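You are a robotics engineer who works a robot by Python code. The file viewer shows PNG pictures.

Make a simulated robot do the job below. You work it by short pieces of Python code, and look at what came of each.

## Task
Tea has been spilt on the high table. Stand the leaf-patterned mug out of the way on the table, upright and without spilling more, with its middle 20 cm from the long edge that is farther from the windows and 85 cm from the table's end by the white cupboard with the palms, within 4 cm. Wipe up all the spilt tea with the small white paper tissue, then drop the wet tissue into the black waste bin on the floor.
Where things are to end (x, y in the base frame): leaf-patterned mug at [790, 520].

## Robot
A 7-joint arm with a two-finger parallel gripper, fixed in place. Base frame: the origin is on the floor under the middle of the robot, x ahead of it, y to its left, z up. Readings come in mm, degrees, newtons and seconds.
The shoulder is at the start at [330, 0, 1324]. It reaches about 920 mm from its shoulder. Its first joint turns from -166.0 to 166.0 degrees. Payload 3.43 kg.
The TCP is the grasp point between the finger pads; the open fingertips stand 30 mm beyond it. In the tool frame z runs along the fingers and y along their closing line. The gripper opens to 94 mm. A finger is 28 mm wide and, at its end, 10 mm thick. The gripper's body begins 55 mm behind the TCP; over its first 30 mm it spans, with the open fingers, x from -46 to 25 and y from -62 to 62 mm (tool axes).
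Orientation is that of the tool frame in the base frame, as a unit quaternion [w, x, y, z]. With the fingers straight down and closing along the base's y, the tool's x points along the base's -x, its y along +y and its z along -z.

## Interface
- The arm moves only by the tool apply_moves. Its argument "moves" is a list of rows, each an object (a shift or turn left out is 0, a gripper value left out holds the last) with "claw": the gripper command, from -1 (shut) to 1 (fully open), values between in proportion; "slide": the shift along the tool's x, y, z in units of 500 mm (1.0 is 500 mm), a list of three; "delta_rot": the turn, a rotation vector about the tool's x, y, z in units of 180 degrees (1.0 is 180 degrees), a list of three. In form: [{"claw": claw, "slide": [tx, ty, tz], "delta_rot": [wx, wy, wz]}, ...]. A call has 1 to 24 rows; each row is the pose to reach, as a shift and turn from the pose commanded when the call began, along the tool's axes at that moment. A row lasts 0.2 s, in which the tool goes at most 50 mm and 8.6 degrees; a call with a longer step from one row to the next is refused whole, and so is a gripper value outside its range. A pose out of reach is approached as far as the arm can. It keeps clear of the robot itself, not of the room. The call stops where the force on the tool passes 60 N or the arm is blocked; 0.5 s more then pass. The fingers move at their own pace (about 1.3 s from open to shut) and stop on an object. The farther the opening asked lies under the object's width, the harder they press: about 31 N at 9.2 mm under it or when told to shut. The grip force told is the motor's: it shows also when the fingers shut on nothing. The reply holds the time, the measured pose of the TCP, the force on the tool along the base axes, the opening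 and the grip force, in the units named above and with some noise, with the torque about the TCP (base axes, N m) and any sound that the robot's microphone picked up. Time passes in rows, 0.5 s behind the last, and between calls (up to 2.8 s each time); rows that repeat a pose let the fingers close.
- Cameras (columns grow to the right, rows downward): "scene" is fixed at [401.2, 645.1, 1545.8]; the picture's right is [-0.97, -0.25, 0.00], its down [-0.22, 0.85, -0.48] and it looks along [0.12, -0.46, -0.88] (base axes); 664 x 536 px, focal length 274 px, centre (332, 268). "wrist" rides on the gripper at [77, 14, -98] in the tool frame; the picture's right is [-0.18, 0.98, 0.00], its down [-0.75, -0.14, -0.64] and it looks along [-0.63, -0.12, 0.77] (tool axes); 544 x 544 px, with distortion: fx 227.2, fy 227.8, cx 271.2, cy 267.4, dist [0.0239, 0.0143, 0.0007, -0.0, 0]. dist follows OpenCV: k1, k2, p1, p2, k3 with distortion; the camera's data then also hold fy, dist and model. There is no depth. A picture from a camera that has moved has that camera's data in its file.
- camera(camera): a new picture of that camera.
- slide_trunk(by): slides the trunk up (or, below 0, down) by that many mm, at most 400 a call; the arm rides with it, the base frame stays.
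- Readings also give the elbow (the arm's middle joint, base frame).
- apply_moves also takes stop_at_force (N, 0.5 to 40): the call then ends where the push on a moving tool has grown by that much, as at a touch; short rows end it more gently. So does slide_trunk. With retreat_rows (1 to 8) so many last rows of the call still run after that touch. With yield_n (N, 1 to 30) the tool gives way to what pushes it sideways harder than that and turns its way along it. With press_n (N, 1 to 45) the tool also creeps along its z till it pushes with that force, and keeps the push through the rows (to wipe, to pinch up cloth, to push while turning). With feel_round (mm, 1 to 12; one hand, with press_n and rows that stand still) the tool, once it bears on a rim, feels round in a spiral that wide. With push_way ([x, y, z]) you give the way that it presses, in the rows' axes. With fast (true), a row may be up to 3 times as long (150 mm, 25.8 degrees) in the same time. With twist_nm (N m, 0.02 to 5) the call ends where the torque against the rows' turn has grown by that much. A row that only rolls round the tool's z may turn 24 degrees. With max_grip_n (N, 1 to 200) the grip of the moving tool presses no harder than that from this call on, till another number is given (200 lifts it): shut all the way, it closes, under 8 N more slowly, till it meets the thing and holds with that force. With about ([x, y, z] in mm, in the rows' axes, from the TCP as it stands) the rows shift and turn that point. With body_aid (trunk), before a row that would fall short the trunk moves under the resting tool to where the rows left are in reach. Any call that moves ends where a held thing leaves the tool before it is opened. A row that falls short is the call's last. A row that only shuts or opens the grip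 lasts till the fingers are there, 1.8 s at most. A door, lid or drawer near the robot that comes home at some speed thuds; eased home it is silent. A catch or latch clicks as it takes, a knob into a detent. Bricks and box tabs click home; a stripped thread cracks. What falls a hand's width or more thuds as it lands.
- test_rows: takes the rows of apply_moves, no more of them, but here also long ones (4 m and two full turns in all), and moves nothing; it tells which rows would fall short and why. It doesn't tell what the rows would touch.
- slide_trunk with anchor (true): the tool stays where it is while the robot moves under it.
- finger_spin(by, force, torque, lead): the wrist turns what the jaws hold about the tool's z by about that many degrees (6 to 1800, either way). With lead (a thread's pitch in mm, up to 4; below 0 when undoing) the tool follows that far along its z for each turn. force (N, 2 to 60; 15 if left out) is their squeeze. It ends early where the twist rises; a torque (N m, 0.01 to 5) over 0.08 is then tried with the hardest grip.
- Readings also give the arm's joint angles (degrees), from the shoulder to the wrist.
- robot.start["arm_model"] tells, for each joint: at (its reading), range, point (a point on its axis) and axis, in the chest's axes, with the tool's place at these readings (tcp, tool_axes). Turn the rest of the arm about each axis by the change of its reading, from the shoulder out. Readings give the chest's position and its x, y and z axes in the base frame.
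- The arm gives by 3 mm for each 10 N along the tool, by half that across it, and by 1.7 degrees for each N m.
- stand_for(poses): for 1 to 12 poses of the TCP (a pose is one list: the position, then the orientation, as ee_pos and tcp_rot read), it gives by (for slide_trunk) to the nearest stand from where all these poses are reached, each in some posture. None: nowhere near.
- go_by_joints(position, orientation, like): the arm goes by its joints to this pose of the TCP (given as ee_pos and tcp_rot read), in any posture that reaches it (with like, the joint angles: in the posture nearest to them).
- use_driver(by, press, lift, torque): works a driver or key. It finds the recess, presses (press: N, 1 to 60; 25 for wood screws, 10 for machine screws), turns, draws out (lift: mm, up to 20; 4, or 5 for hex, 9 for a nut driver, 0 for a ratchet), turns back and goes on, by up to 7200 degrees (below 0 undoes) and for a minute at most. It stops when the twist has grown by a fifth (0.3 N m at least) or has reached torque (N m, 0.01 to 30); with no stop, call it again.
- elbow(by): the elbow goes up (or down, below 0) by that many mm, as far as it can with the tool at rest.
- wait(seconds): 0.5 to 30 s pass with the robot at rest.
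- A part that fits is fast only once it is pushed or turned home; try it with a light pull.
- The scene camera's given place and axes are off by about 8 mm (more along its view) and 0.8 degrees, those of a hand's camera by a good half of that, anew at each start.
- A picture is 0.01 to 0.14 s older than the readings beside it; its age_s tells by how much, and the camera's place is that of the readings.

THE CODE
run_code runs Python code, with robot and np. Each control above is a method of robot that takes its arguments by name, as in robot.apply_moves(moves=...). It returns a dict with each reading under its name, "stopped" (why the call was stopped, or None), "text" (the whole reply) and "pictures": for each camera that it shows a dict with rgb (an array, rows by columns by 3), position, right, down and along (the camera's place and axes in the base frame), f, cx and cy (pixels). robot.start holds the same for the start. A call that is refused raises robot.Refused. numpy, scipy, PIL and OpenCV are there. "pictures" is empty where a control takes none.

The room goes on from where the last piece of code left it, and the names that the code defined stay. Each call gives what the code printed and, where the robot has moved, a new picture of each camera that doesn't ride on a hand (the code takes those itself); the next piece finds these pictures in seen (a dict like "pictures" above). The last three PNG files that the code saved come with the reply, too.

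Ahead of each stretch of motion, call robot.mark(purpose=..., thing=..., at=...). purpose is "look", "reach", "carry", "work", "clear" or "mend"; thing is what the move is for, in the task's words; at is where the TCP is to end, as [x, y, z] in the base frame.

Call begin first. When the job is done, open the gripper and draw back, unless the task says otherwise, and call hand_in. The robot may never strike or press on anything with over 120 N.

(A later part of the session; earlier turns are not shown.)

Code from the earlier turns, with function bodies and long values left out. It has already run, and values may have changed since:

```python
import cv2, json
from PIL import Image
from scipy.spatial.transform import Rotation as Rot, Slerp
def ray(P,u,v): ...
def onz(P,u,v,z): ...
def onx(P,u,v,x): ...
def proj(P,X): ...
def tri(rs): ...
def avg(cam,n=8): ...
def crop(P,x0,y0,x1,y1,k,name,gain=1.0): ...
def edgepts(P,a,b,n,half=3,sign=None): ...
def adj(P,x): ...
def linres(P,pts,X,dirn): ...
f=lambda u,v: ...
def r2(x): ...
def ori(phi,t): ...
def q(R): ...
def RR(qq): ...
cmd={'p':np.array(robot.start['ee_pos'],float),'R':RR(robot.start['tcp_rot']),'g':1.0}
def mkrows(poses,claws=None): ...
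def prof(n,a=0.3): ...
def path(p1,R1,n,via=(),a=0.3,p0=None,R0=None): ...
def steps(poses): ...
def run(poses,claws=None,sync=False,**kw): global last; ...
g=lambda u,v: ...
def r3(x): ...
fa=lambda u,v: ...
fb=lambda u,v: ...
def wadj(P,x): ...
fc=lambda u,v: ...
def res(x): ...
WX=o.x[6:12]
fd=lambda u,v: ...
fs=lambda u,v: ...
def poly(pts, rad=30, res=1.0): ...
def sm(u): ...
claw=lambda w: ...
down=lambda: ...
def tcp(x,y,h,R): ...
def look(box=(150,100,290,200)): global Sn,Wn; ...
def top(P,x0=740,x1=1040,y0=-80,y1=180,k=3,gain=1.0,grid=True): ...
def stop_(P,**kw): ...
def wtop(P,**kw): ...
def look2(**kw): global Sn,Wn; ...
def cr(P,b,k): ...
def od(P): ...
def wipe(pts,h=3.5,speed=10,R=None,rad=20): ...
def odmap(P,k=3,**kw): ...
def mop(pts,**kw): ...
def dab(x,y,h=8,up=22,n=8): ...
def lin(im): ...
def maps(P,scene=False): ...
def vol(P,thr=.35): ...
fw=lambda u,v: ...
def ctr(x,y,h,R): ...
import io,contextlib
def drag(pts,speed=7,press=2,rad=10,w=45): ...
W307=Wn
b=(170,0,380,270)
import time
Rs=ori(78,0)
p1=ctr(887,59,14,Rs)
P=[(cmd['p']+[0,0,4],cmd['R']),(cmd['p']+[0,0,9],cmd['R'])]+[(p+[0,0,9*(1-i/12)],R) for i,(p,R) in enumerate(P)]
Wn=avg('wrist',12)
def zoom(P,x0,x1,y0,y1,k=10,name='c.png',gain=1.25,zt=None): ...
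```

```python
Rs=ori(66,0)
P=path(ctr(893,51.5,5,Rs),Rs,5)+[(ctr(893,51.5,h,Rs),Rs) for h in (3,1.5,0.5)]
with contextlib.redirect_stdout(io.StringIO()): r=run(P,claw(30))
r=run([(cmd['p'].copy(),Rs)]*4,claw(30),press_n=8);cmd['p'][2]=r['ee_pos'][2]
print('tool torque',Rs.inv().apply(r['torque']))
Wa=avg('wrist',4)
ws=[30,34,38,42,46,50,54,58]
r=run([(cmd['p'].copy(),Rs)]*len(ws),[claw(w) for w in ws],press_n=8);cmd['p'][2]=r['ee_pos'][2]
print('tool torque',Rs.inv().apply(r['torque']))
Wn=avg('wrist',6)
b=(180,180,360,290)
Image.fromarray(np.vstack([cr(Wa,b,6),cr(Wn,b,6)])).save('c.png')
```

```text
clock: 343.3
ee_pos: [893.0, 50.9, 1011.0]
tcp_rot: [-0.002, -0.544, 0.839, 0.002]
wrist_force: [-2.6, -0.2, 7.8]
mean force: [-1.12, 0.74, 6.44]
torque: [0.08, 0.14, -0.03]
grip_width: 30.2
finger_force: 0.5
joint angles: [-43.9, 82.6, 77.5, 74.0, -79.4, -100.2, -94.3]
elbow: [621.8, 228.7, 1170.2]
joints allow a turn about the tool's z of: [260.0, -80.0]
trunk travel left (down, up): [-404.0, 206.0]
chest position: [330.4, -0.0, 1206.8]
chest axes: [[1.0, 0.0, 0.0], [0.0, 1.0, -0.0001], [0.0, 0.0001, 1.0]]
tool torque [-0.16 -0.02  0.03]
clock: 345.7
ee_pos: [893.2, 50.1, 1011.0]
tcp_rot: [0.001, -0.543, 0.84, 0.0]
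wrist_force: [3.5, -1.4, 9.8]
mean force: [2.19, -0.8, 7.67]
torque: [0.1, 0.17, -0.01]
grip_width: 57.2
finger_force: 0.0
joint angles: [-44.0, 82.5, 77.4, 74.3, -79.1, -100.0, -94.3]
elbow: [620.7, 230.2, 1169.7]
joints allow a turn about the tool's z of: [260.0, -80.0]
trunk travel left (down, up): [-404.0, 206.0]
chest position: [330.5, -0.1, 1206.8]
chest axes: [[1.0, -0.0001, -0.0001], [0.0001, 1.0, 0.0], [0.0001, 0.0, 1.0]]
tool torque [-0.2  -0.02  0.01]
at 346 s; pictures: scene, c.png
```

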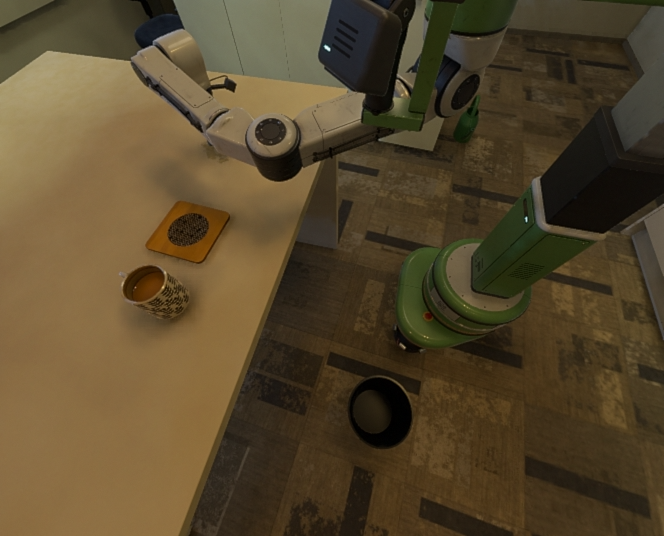

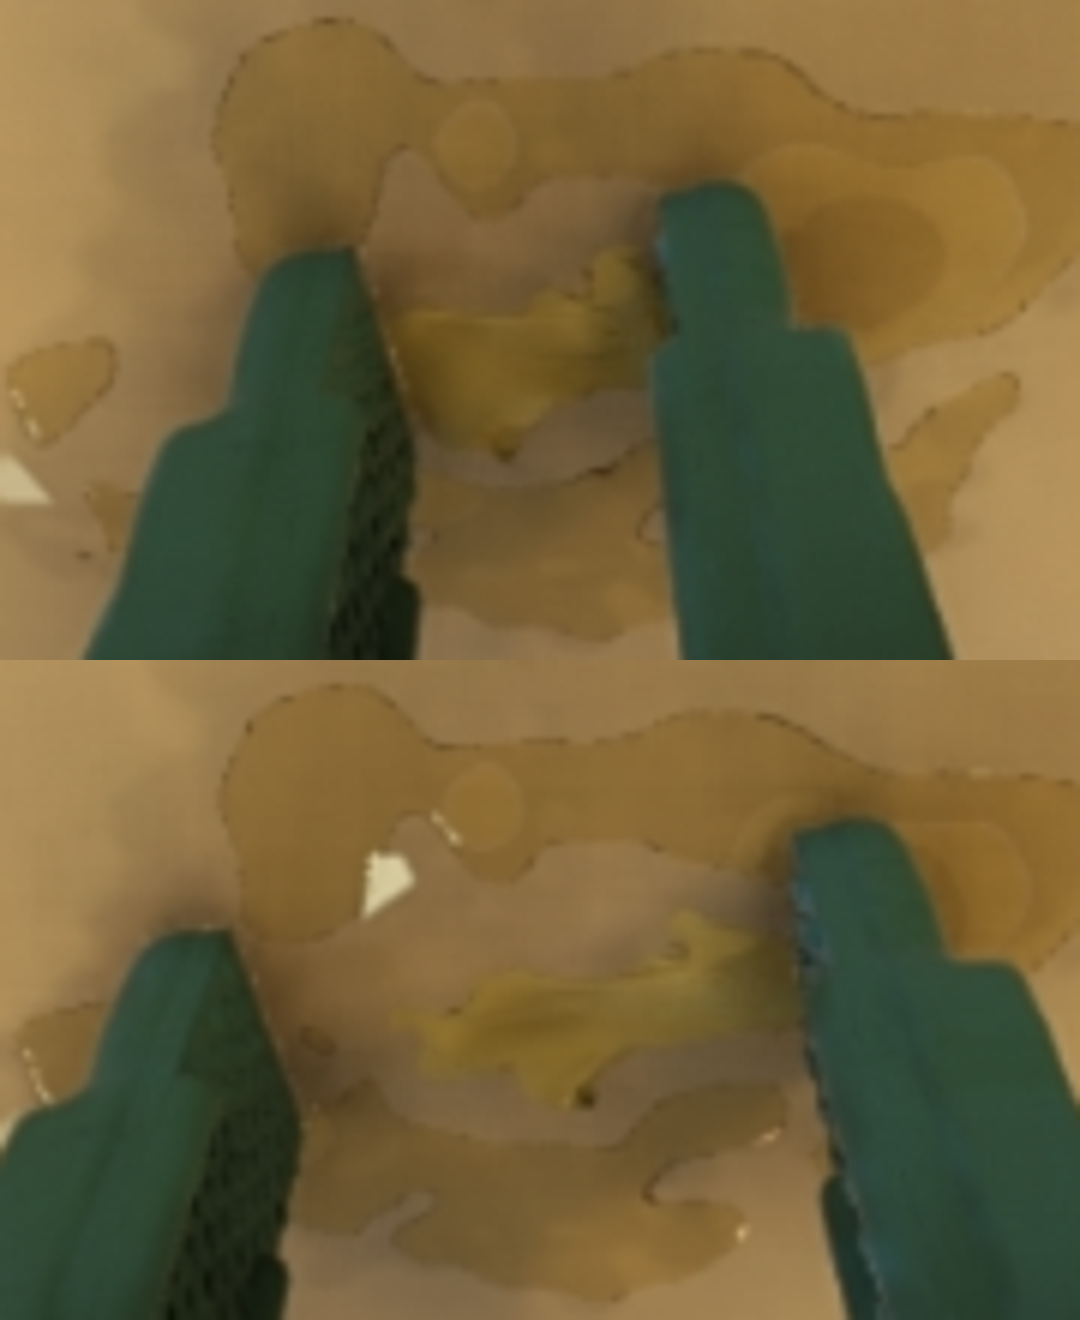

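```python
def quiet(*a,**k):
    with contextlib.redirect_stdout(io.StringIO()): r=run(*a,**k)
    if r['stopped']: print(r['text'])
    return r
def cop(r):
    R=RR(r['tcp_rot']);F=R.inv().apply(r['wrist_force']);T_=R.inv().apply(r['torque'])
    return (T_[0]+0.03*F[1])/F[2]*1000,F
def rolled(R,a): return R*Rot.from_rotvec([np.radians(a),0,0])
c=np.array([893,50.5])+Rs.apply([0,1,0])[:2]*(57.2-35)/2
roll=-1.0
P=[(ctr(893,50.5,3,Rs),Rs),(ctr(892,51,6,Rs),Rs)]+[(ctr(*(np.array([893,50.5])*(1-s)+c*s),h,rolled(Rs,roll*s)),rolled(Rs,roll*s)) for s,h in ((.4,7),(.8,7),(1,7),(1,6),(1,4),(1,2),(1,.5))]
r=quiet(P,[claw(57)]*2+[claw(35)]*7)
for it in range(4):
    R=rolled(Rs,roll);p=ctr(*c,0,R);p[2]=cmd['p'][2]
    r=quiet([(p,R)]*3,claw(35),press_n=10);cmd['p'][2]=r['ee_pos'][2]
    y,F=cop(r);print(roll,round(y,1),F,r['ee_pos'])
    if abs(y)<7: break
    roll-=np.clip(y/25,-.7,.7)
Wa=avg('wrist',4);Image.fromarray(cr(Wa,b,6)).save('c.png')
```

```text
-1.0 -10.1 [-1.24 -0.4  -9.41] [883.6, 53.5, 1012.1]
-0.5968963965268814 -0.4 [ -1.87  -1.51 -10.1 ] [883.4, 53.4, 1012.0]
at 349 s; pictures: scene, c.png
```

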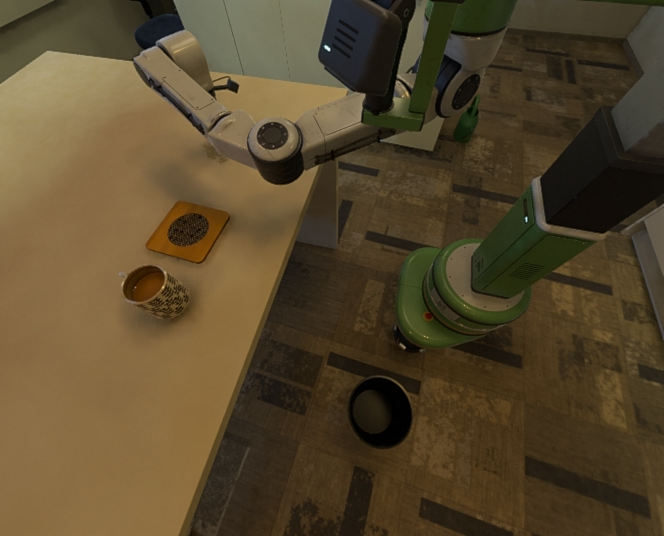

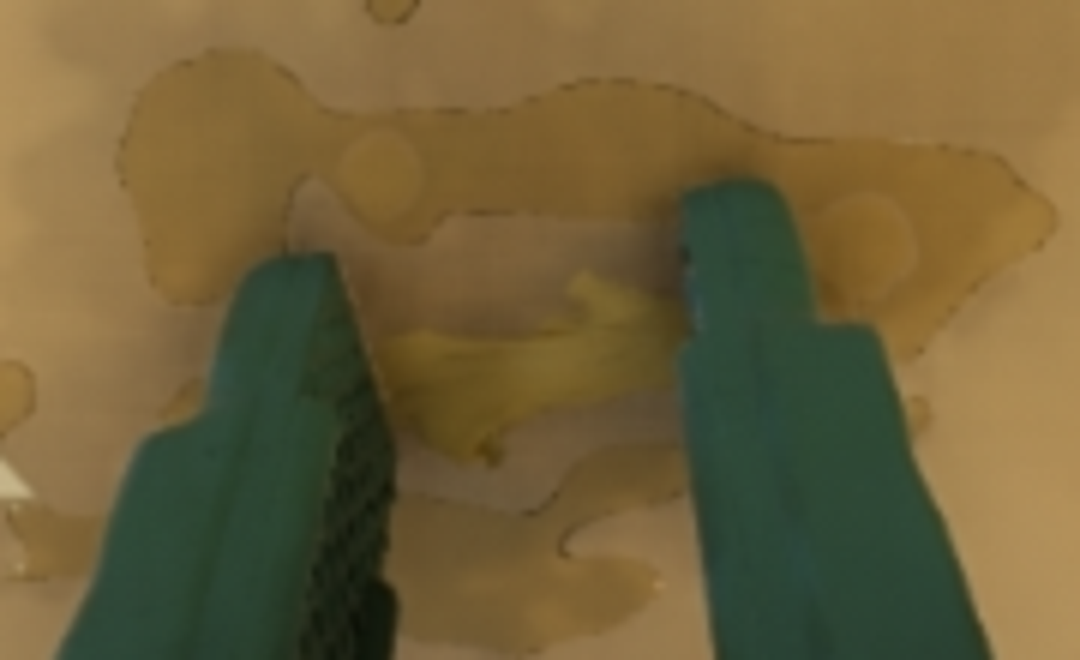

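```python
ims=[]
R=rolled(Rs,roll);p=ctr(*c,0,R);p[2]=cmd['p'][2]
for ws in ([35,39,43,47],[51,55,59]):
    r=quiet([(p,R)]*len(ws),[claw(w) for w in ws],press_n=10);cmd['p'][2]=p[2]=r['ee_pos'][2]
    print(cop(r),r['grip_width'],r['finger_force'],r['ee_pos'])
    ims.append(cr(avg('wrist',4),b,6))
Image.fromarray(np.vstack(ims)).save('c.png')
```

```text
(np.float64(5.3712856077577875), array([-1.39, -0.53, -9.7 ])) 46.5 0.1 [883.4, 53.0, 1010.8]
(np.float64(-1.4258863273799705), array([ 0.67,  0.6 , -9.4 ])) 58.4 0.1 [883.4, 53.2, 1010.7]
at 353 s; pictures: scene, c.png
```

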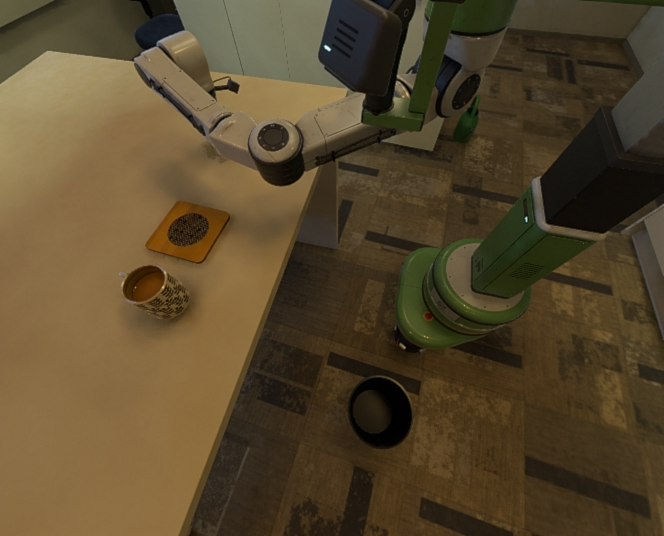

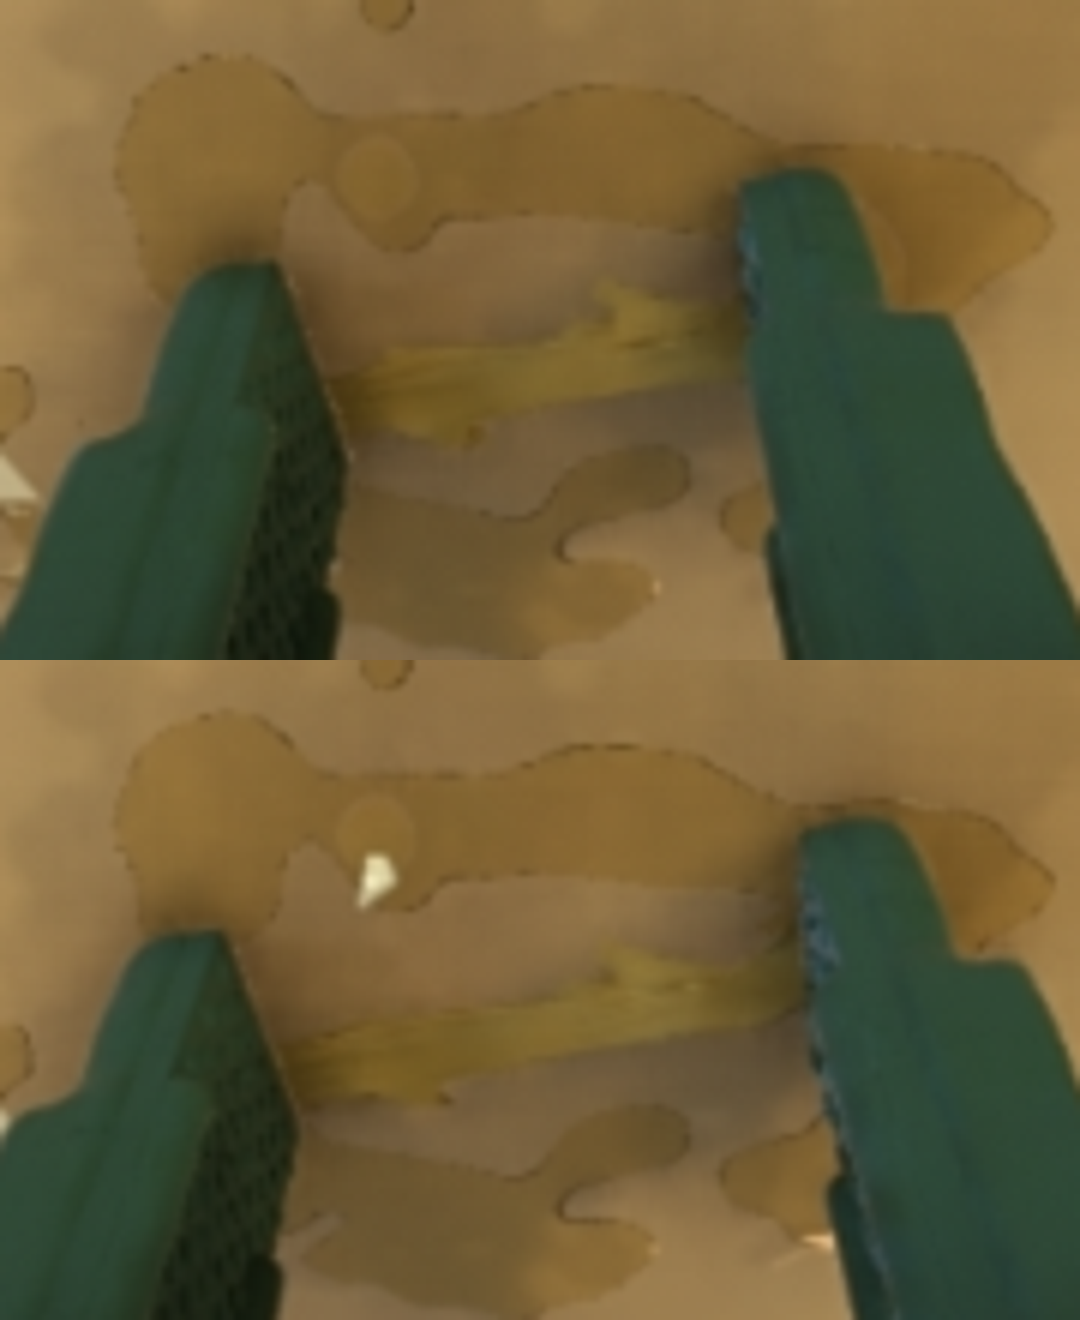

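```python
ims=[]
for ws in ([63,67,71,75],[79,83,87,91]):
    r=quiet([(p,R)]*len(ws),[claw(w) for w in ws],press_n=10);cmd['p'][2]=p[2]=r['ee_pos'][2]
    print(cop(r),r['grip_width'],r['finger_force'],r['ee_pos'])
    ims.append(cr(avg('wrist',4),(150,180,390,290),5))
r=quiet(path(p+[0,0,22],R,5),claw(91))
ims.append(cr(avg('wrist',4),(150,160,390,270),5))
Image.fromarray(np.vstack(ims)).save('c.png')
look2()
```

```text
(np.float64(-40.314013008138375), array([ 0.26,  4.79, -9.01])) 74.1 0.0 [882.4, 53.8, 1011.7]
(np.float64(-50.78075589899865), array([ 1.5 ,  4.23, -8.62])) 89.7 0.0 [882.5, 54.2, 1011.4]
at 358 s; pictures: scene, c.png, a.png, b.png
```

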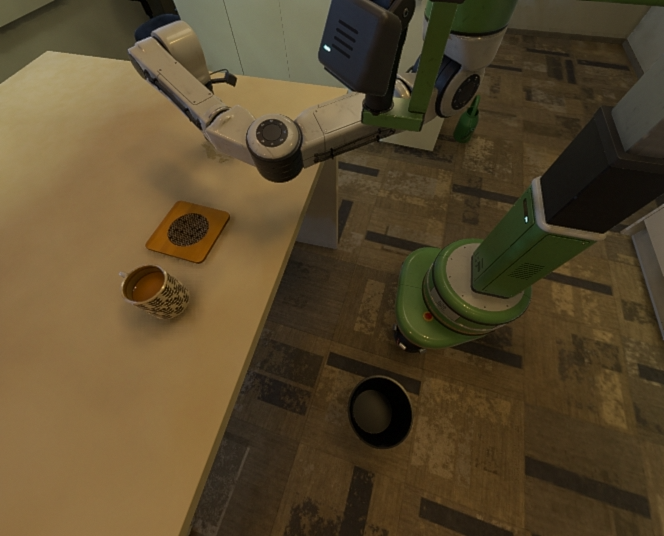

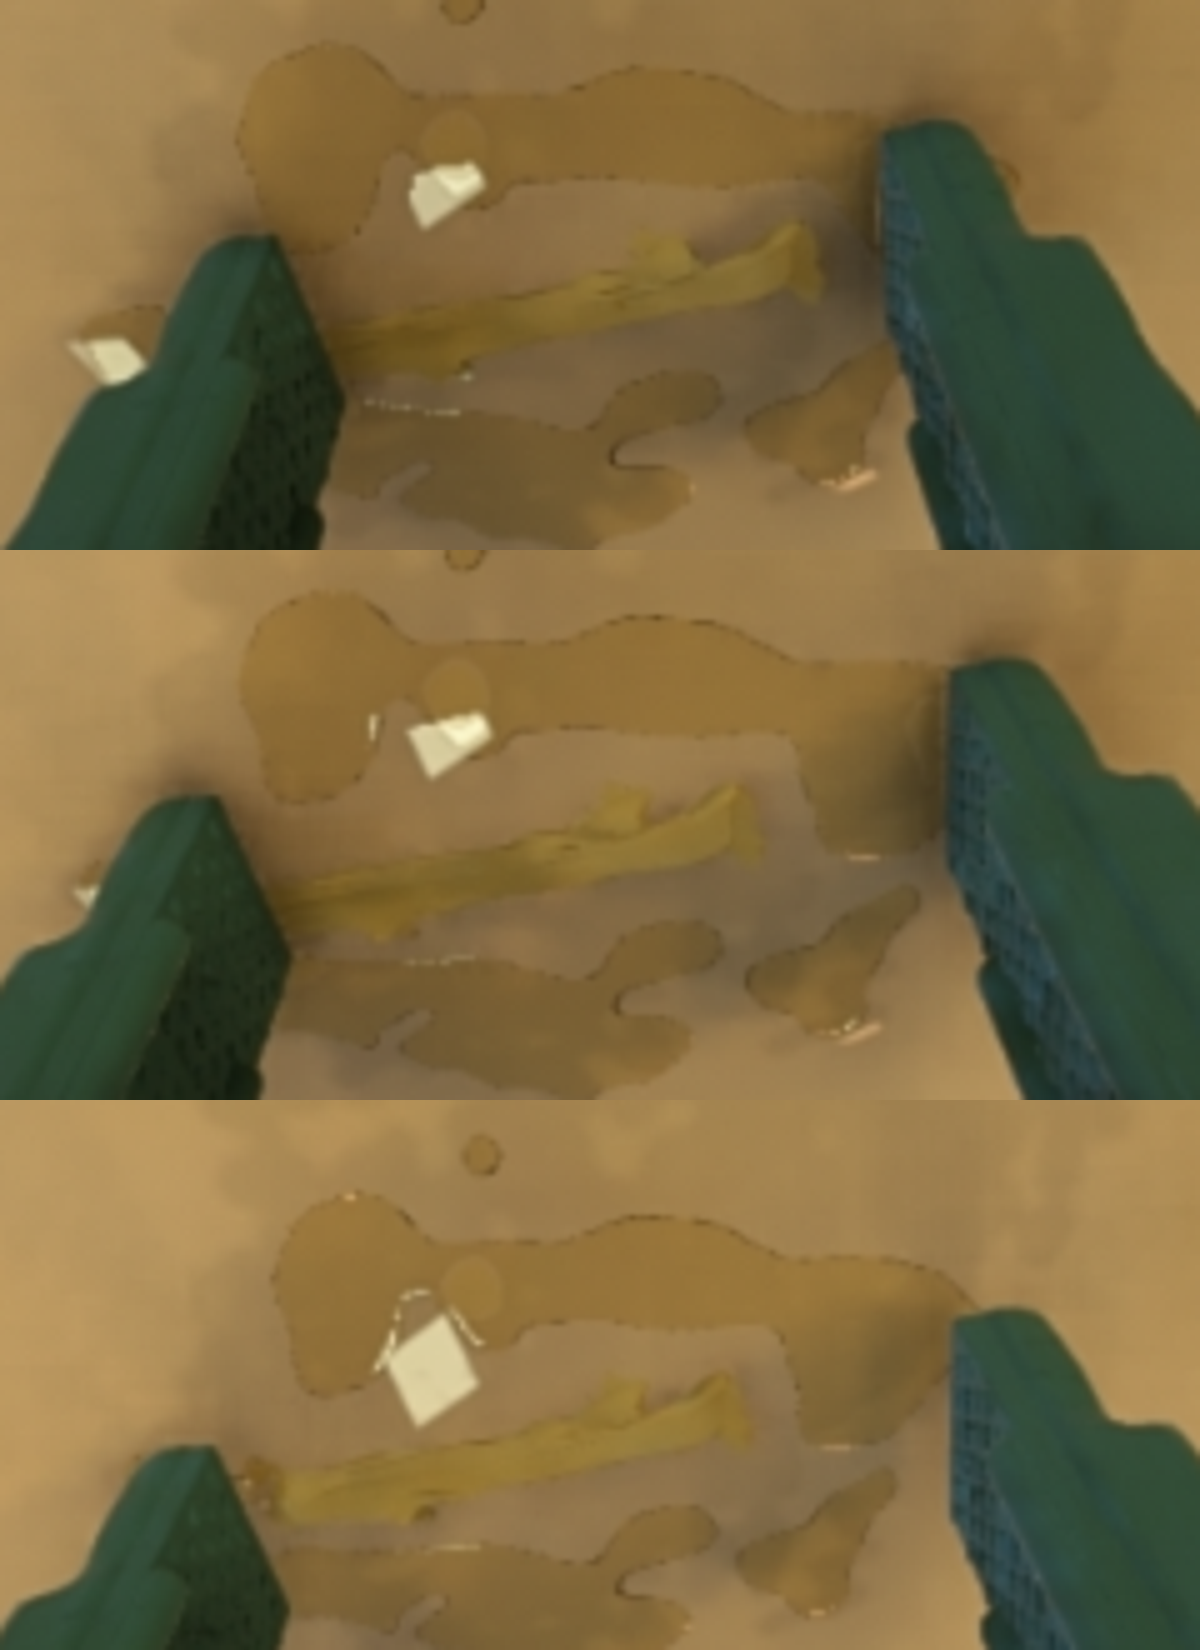

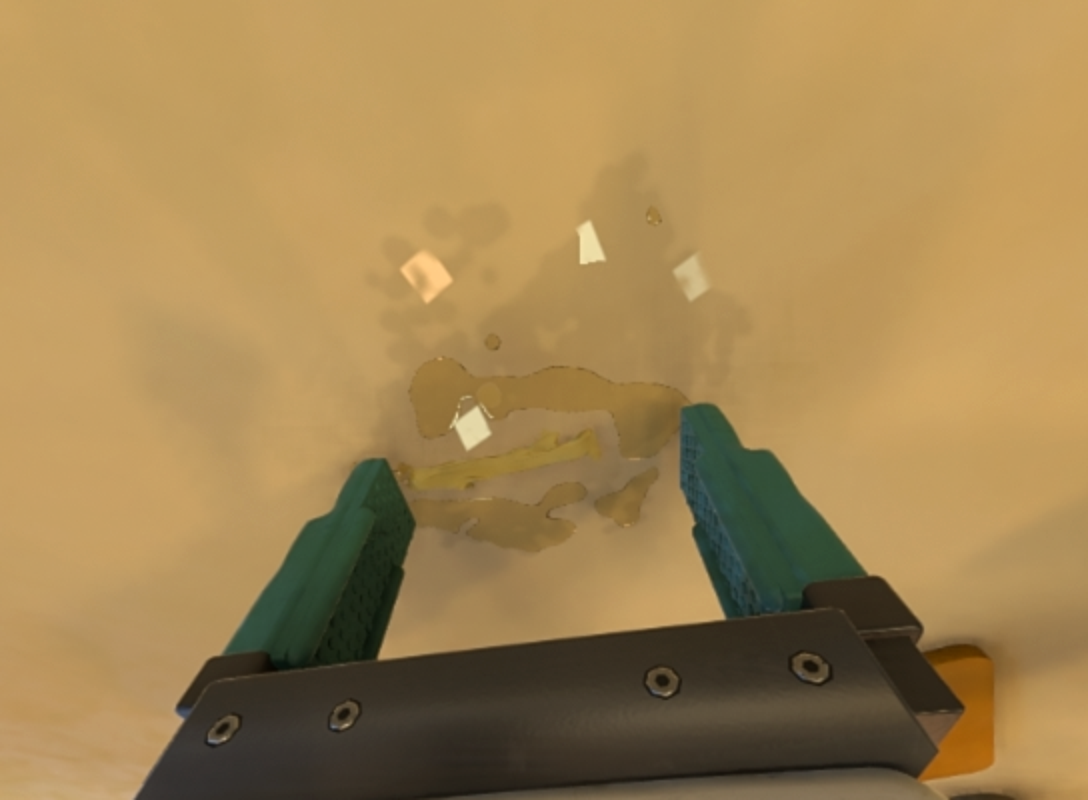

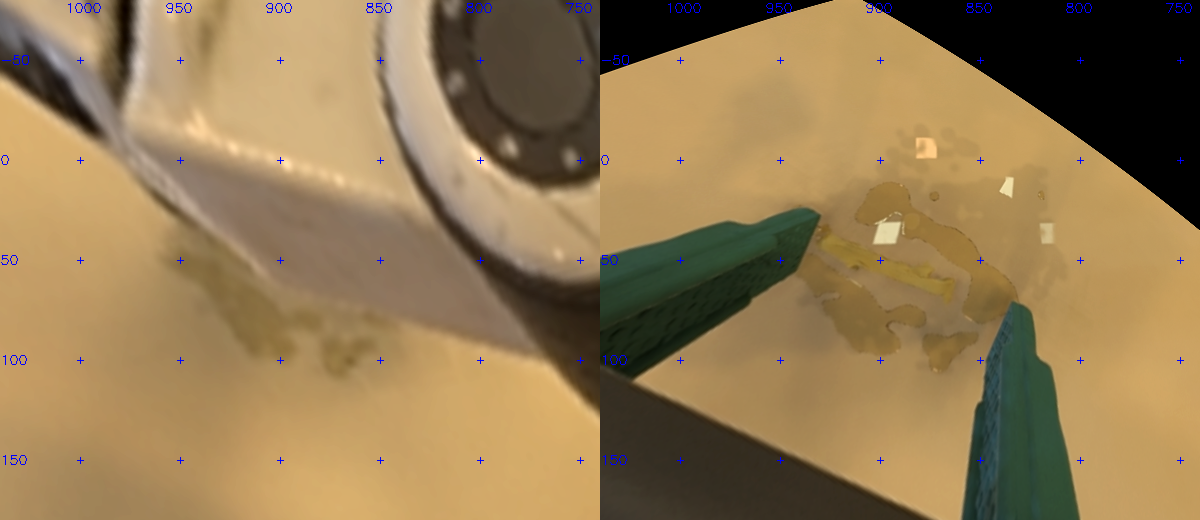

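```python
bb=(190,185,340,280);ims=[cr(avg('wrist',8),bb,6)];t0=time.time()
for i in range(2):
    last=robot.wait(seconds=30);ims.append(cr(avg('wrist',8),bb,6))
Image.fromarray(np.clip(np.vstack(ims)*1.25,0,255).astype(np.uint8)).save('c.png');print(time.time()-t0,last['mean force'])
```

```text
66.53141140937805 [-0.01, 0.03, 0.0]
at 418 s; pictures: scene, c.png
```

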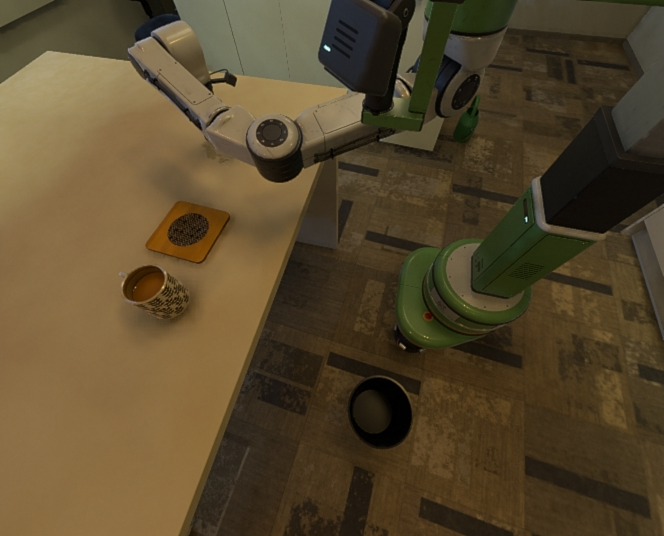

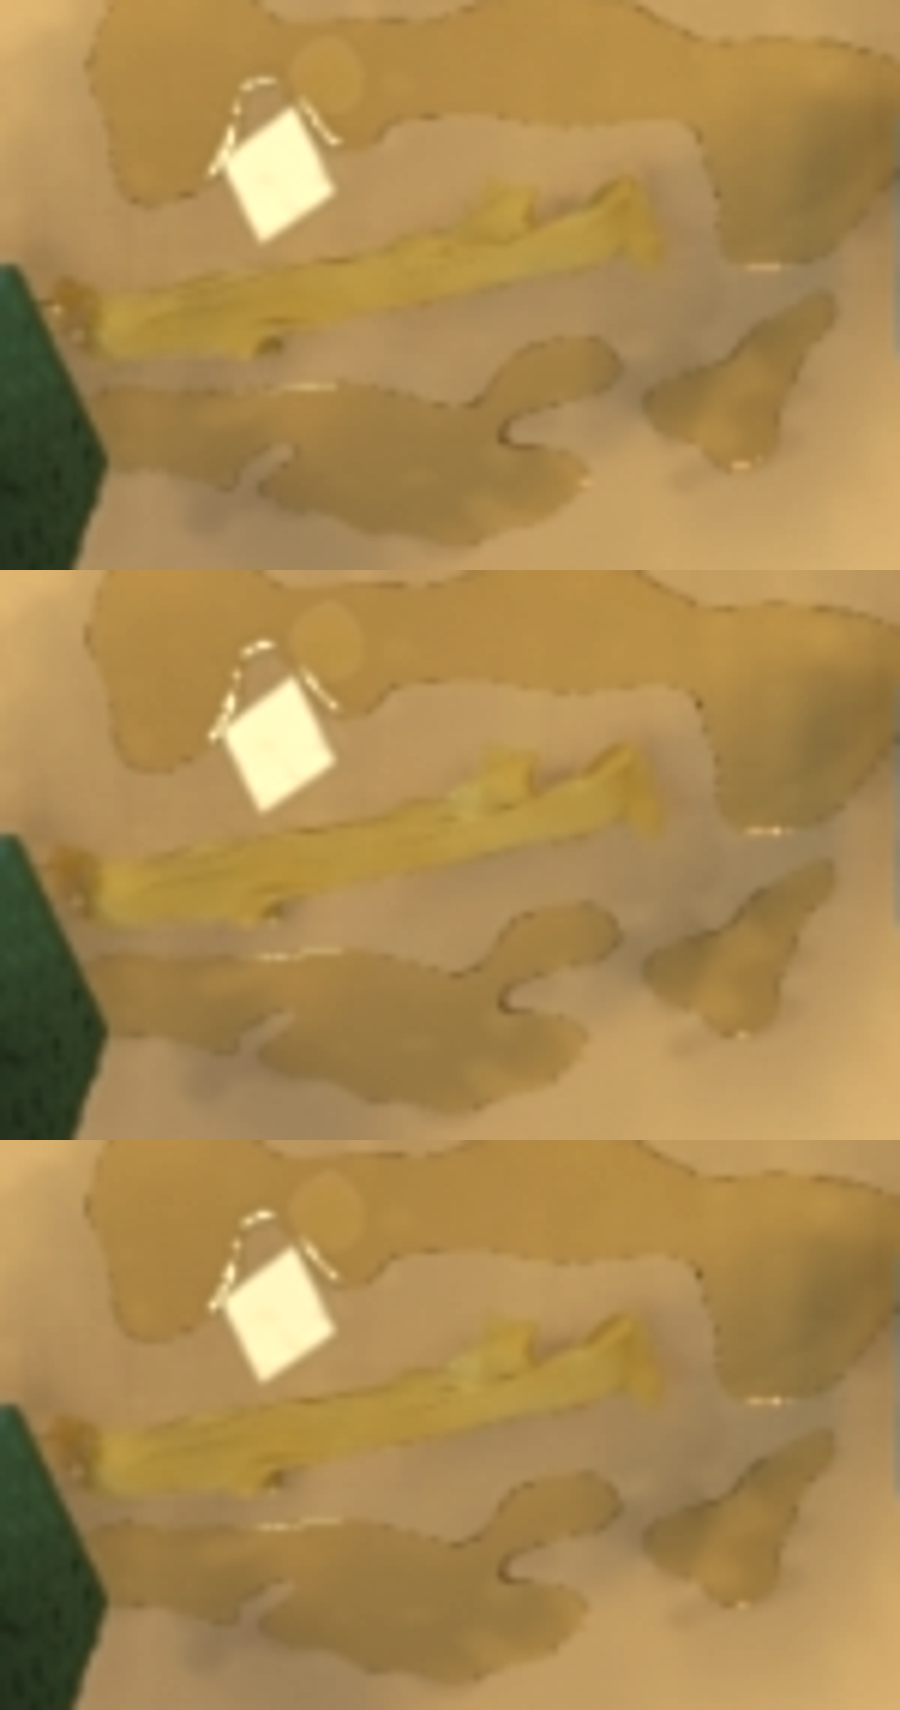

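```python
R=rolled(ori(66,0),-0.3)
robot.mark(purpose='work',thing='spilt tea',at=[float(v) for v in ctr(897,51,1,R)])
r=quiet(path(ctr(897,51,6,R),R,5)+[(ctr(897,51,h,R),R) for h in (4,2,1)],claw(59))
r=quiet([(cmd['p'].copy(),R)]*3,claw(59),press_n=4);cmd['p'][2]=r['ee_pos'][2];print(cop(r))
drag([(897,75),(893,95)],speed=6,press=4,w=59)
look2();print(vol(Wn))
```

```text
(np.float64(-1.3281587550686986), array([-0.86,  0.09, -5.8 ]))
424.5 [896.6  71.5 980.6] [0.4, -1.3, 3.8] None
428.3 [893.2  93.7 980.8] [0.0, -2.0, 5.4] None
(3549, 233.0, 1955.0)
at 428 s; pictures: scene, a.png, b.png
```

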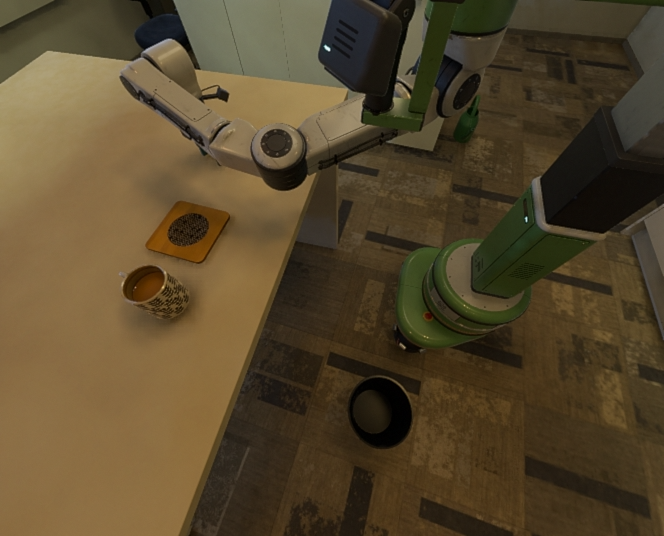

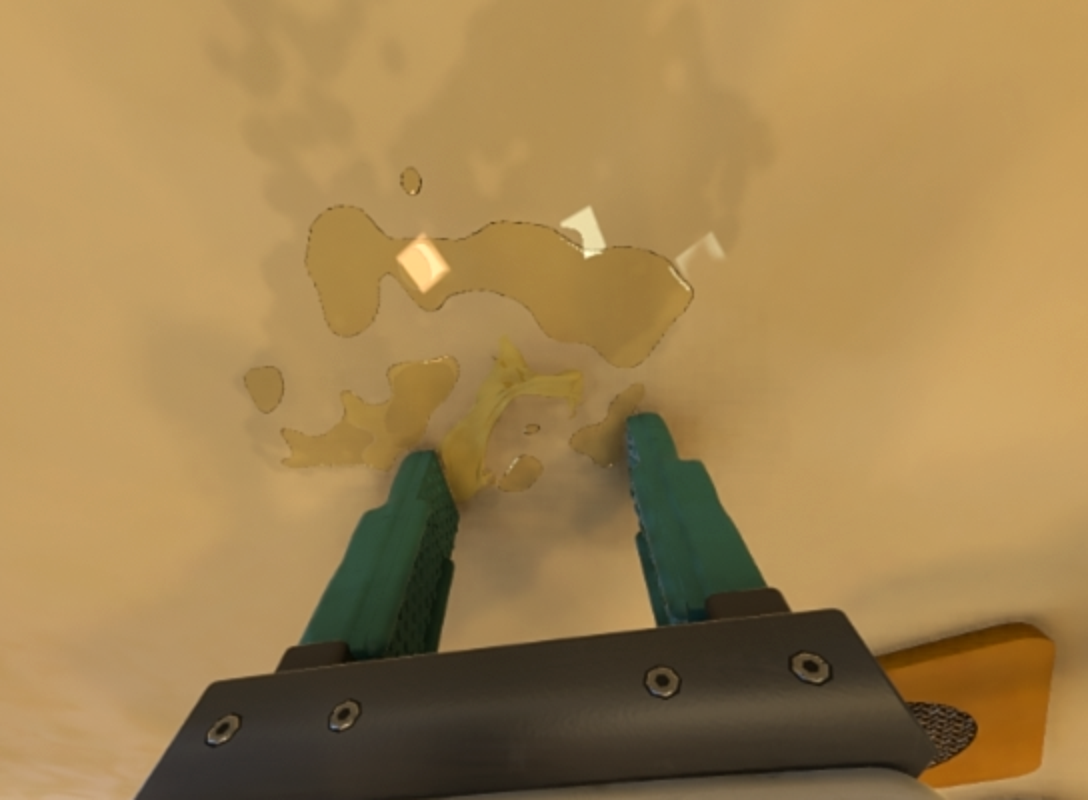

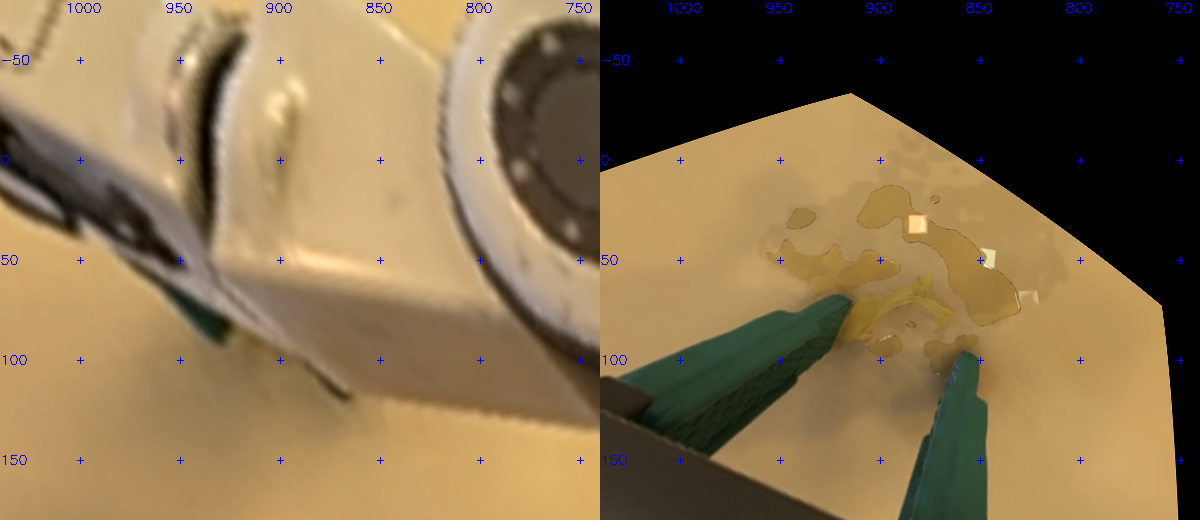

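```python
W428=Wn
PIN=np.array([0,-34.5,30]);pin=cmd['p']+cmd['R'].apply(PIN);print(pin)
R=rolled(ori(66,0),-1.8)
sl=Slerp([0,1],Rot.concatenate([cmd['R'],R]))
P=[(pin+np.array([3,-7,0])*s-sl(s).apply(PIN),sl(s)) for s in np.linspace(0,1,7)[1:]]
r=quiet(P,claw(59),press_n=2);cmd['p'][2]=r['ee_pos'][2]
drag([(940,50),(938,27),(898,20),(865,45),(840,70),(865,99),(897,93),(925,80)],speed=6,press=2,w=59,rad=8)
look2();print(vol(Wn))
```

```text
[924.52  80.97 980.62]
434.6 [938.1  50.4 981. ] [-1.2, 0.5, 1.6] None
439.6 [935.   25.4 981.6] [0.0, 0.2, 1.6] None
444.5 [907.6  20.7 980.7] [0.8, 0.1, 2.2] None
449.4 [885.1  30.2 981.2] [0.1, 0.0, 1.3] None
454.1 [863.8  46.4 981.3] [1.3, -0.8, 2.4] None
458.8 [844.3  65.8 980.7] [0.4, -0.4, 0.5] None
463.7 [855.4  86.8 981.3] [-0.3, -0.8, 2.0] None
468.4 [879.   96.6 981.1] [-1.1, 0.3, 0.8] None
473.0 [904.1  89.1 982.1] [-0.1, 0.4, 2.5] None
477.4 [924.4  80.3 981.4] [-1.1, 0.9, 3.7] None
(4409, 333.0, 2231.0)
at 477 s; pictures: scene, a.png, b.png
```

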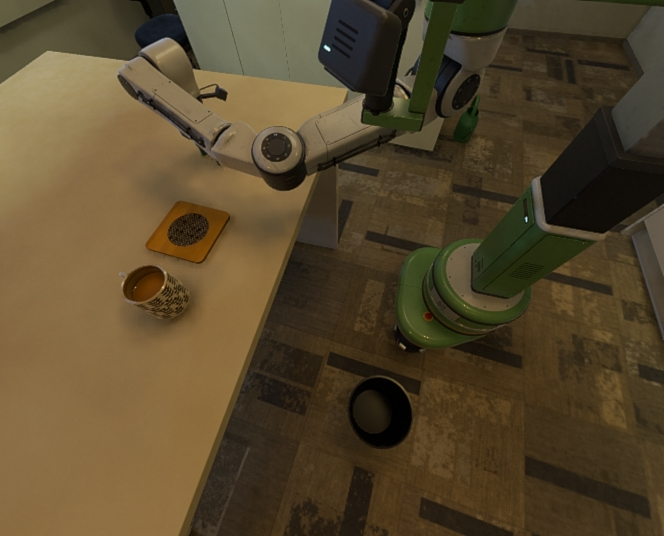

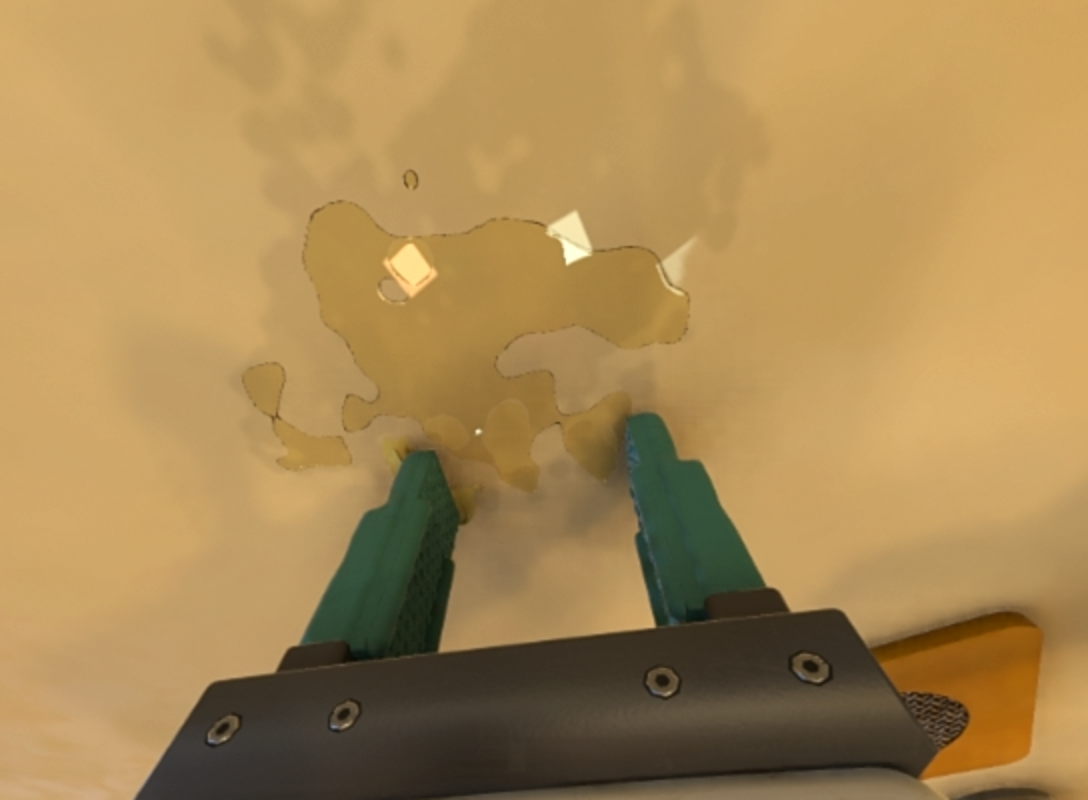

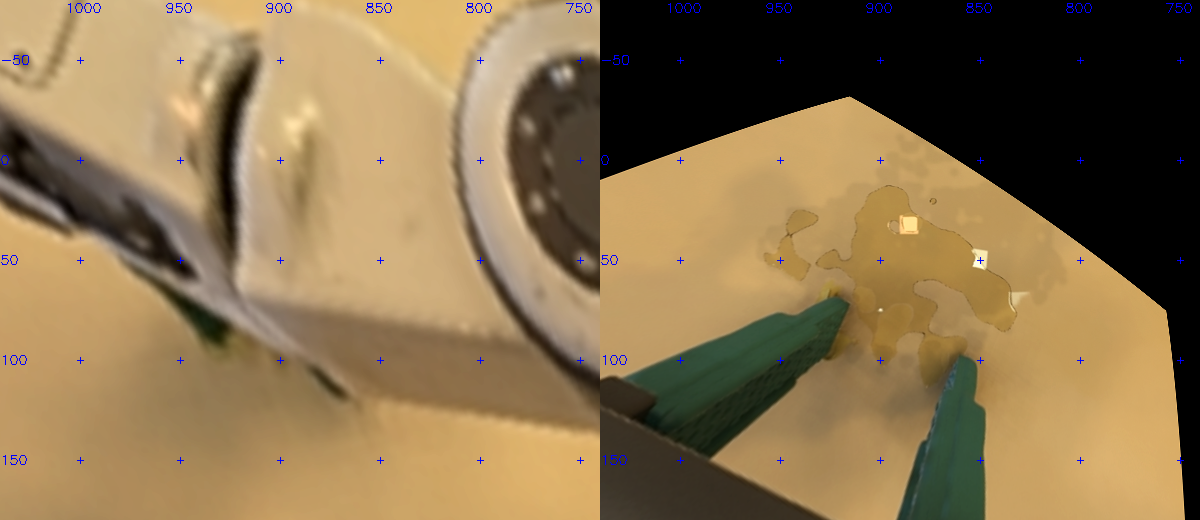

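```python
W477=Wn
Rs=ori(66,0)
robot.mark(purpose='reach',thing='small white paper tissue',at=[float(v) for v in ctr(925,81,0,Rs)])
p1=ctr(925,81,18,Rs)
r=quiet(path(p1,Rs,8,via=[cmd['p']+[0,0,22]]),[claw(59)]*3+[claw(48)]*5)
look2();Wn=avg('wrist',8);zoom(Wn,880,970,40,120,11,zt=982)
```

```text
at 480 s; pictures: scene, a.png, b.png, c.png
```

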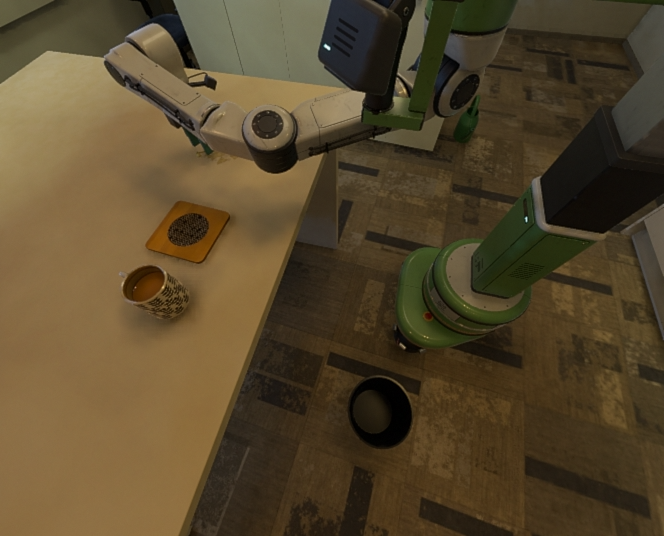

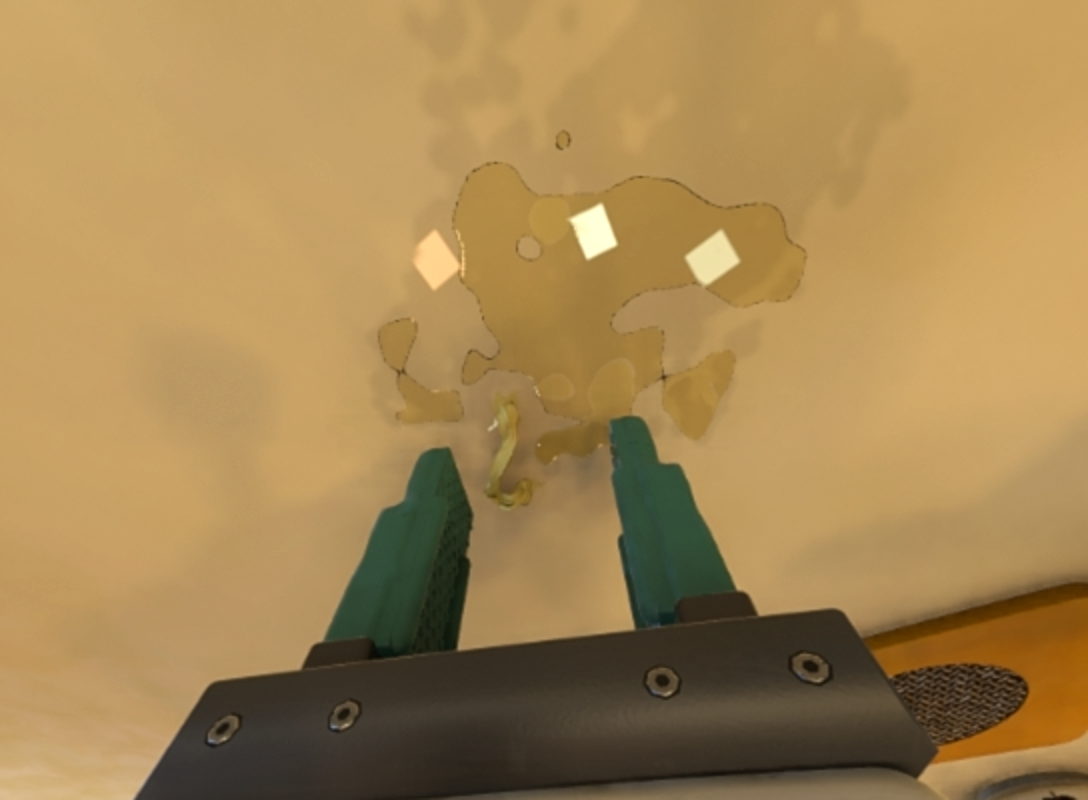

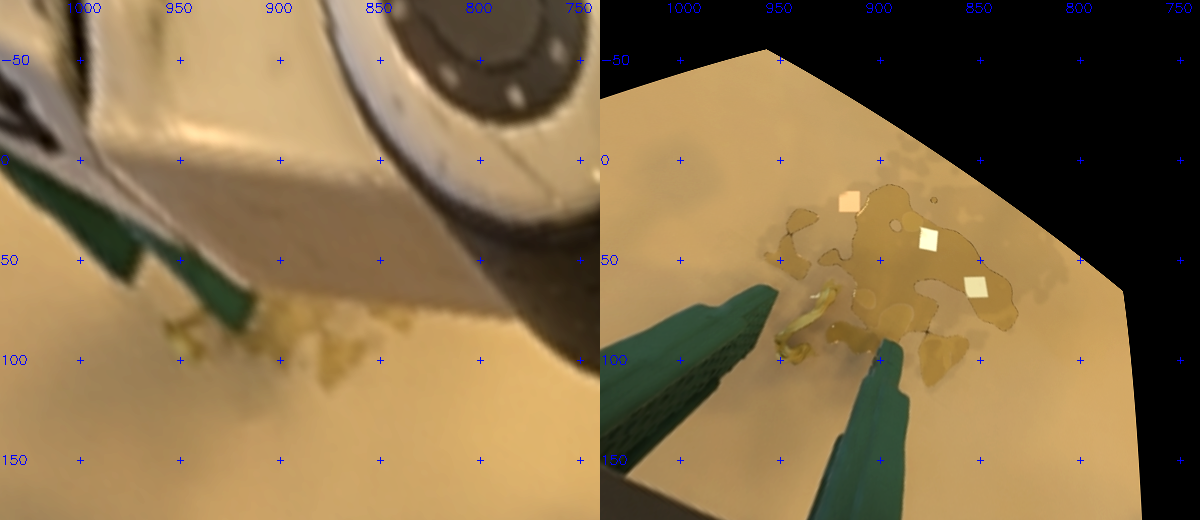

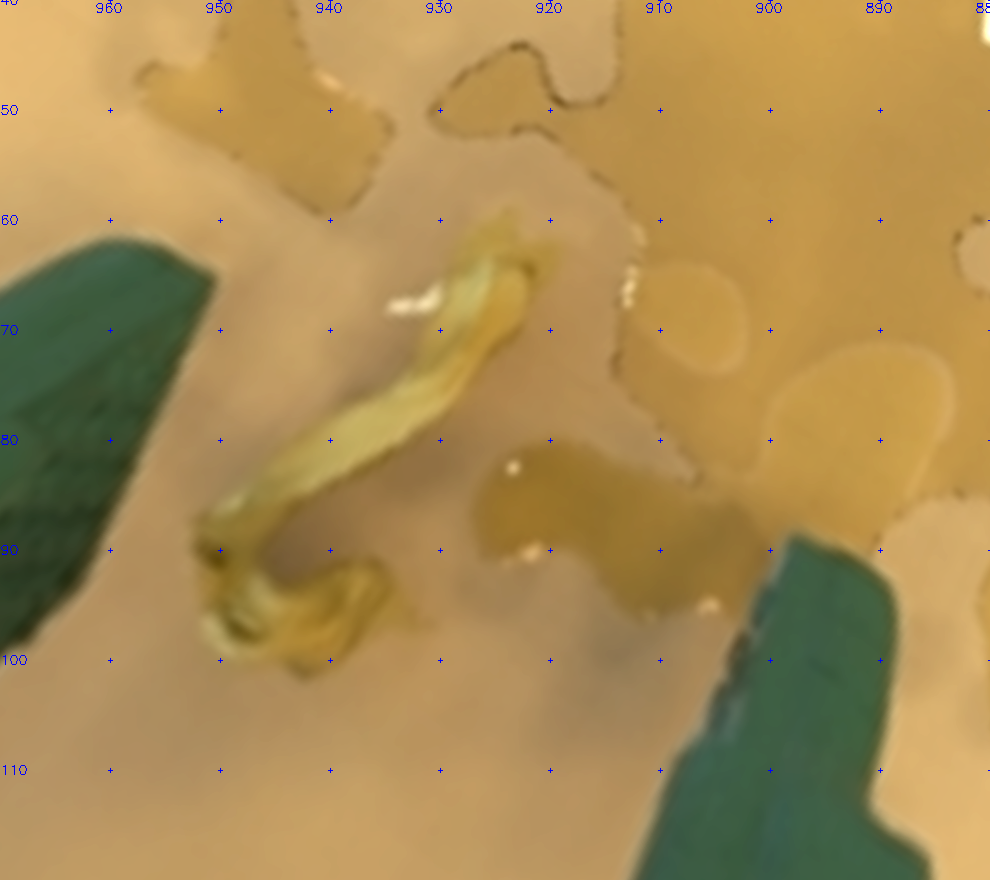

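```python
Rs=ori(62,0)
robot.mark(purpose='reach',thing='small white paper tissue',at=[float(v) for v in ctr(933,80,0,Rs)])
r=quiet(path(ctr(933,80,5,Rs),Rs,5)+[(ctr(933,80,h,Rs),Rs) for h in (3,1.5,.5)],claw(34));print(r['ee_pos'],r['wrist_force'])
r=quiet([(cmd['p'].copy(),Rs)]*3,[claw(34),claw(34),-1],press_n=2,max_grip_n=200);cmd['p'][2]=r['ee_pos'][2];print(r['ee_pos'],r['wrist_force'],r['grip_width'],r['finger_force'])
Wa=avg('wrist',4)
robot.mark(purpose='work',thing='small white paper tissue',at=[float(v) for v in ctr(933,80,35,Rs)])
r=quiet(path(ctr(933,80,35,Rs),Rs,6),-1.0);print(r['grip_width'],r['finger_force'])
Wb=avg('wrist',4)
last=robot.wait(seconds=30);print(last['mean force'])
look2()
bb=(190,130,350,260)
Image.fromarray(np.clip(np.hstack([cr(Wa,bb,4),cr(Wb,bb,4),cr(Wn,bb,4)])*1.25,0,255).astype(np.uint8)).save('c.png')
```

```text
[933.7, 79.3, 1010.2] [-0.6, 0.4, -0.2]
[933.8, 79.6, 1009.7] [1.2, -0.7, 1.5] 2.7 31.8
2.7 31.2
Traceback (most recent call last):
  File "code63", line 10, in <module>
    last=robot.wait(seconds=30);print(last['mean force'])
Refused: the controller broke the call off; the robot may have moved
at 510 s; pictures: scene
```

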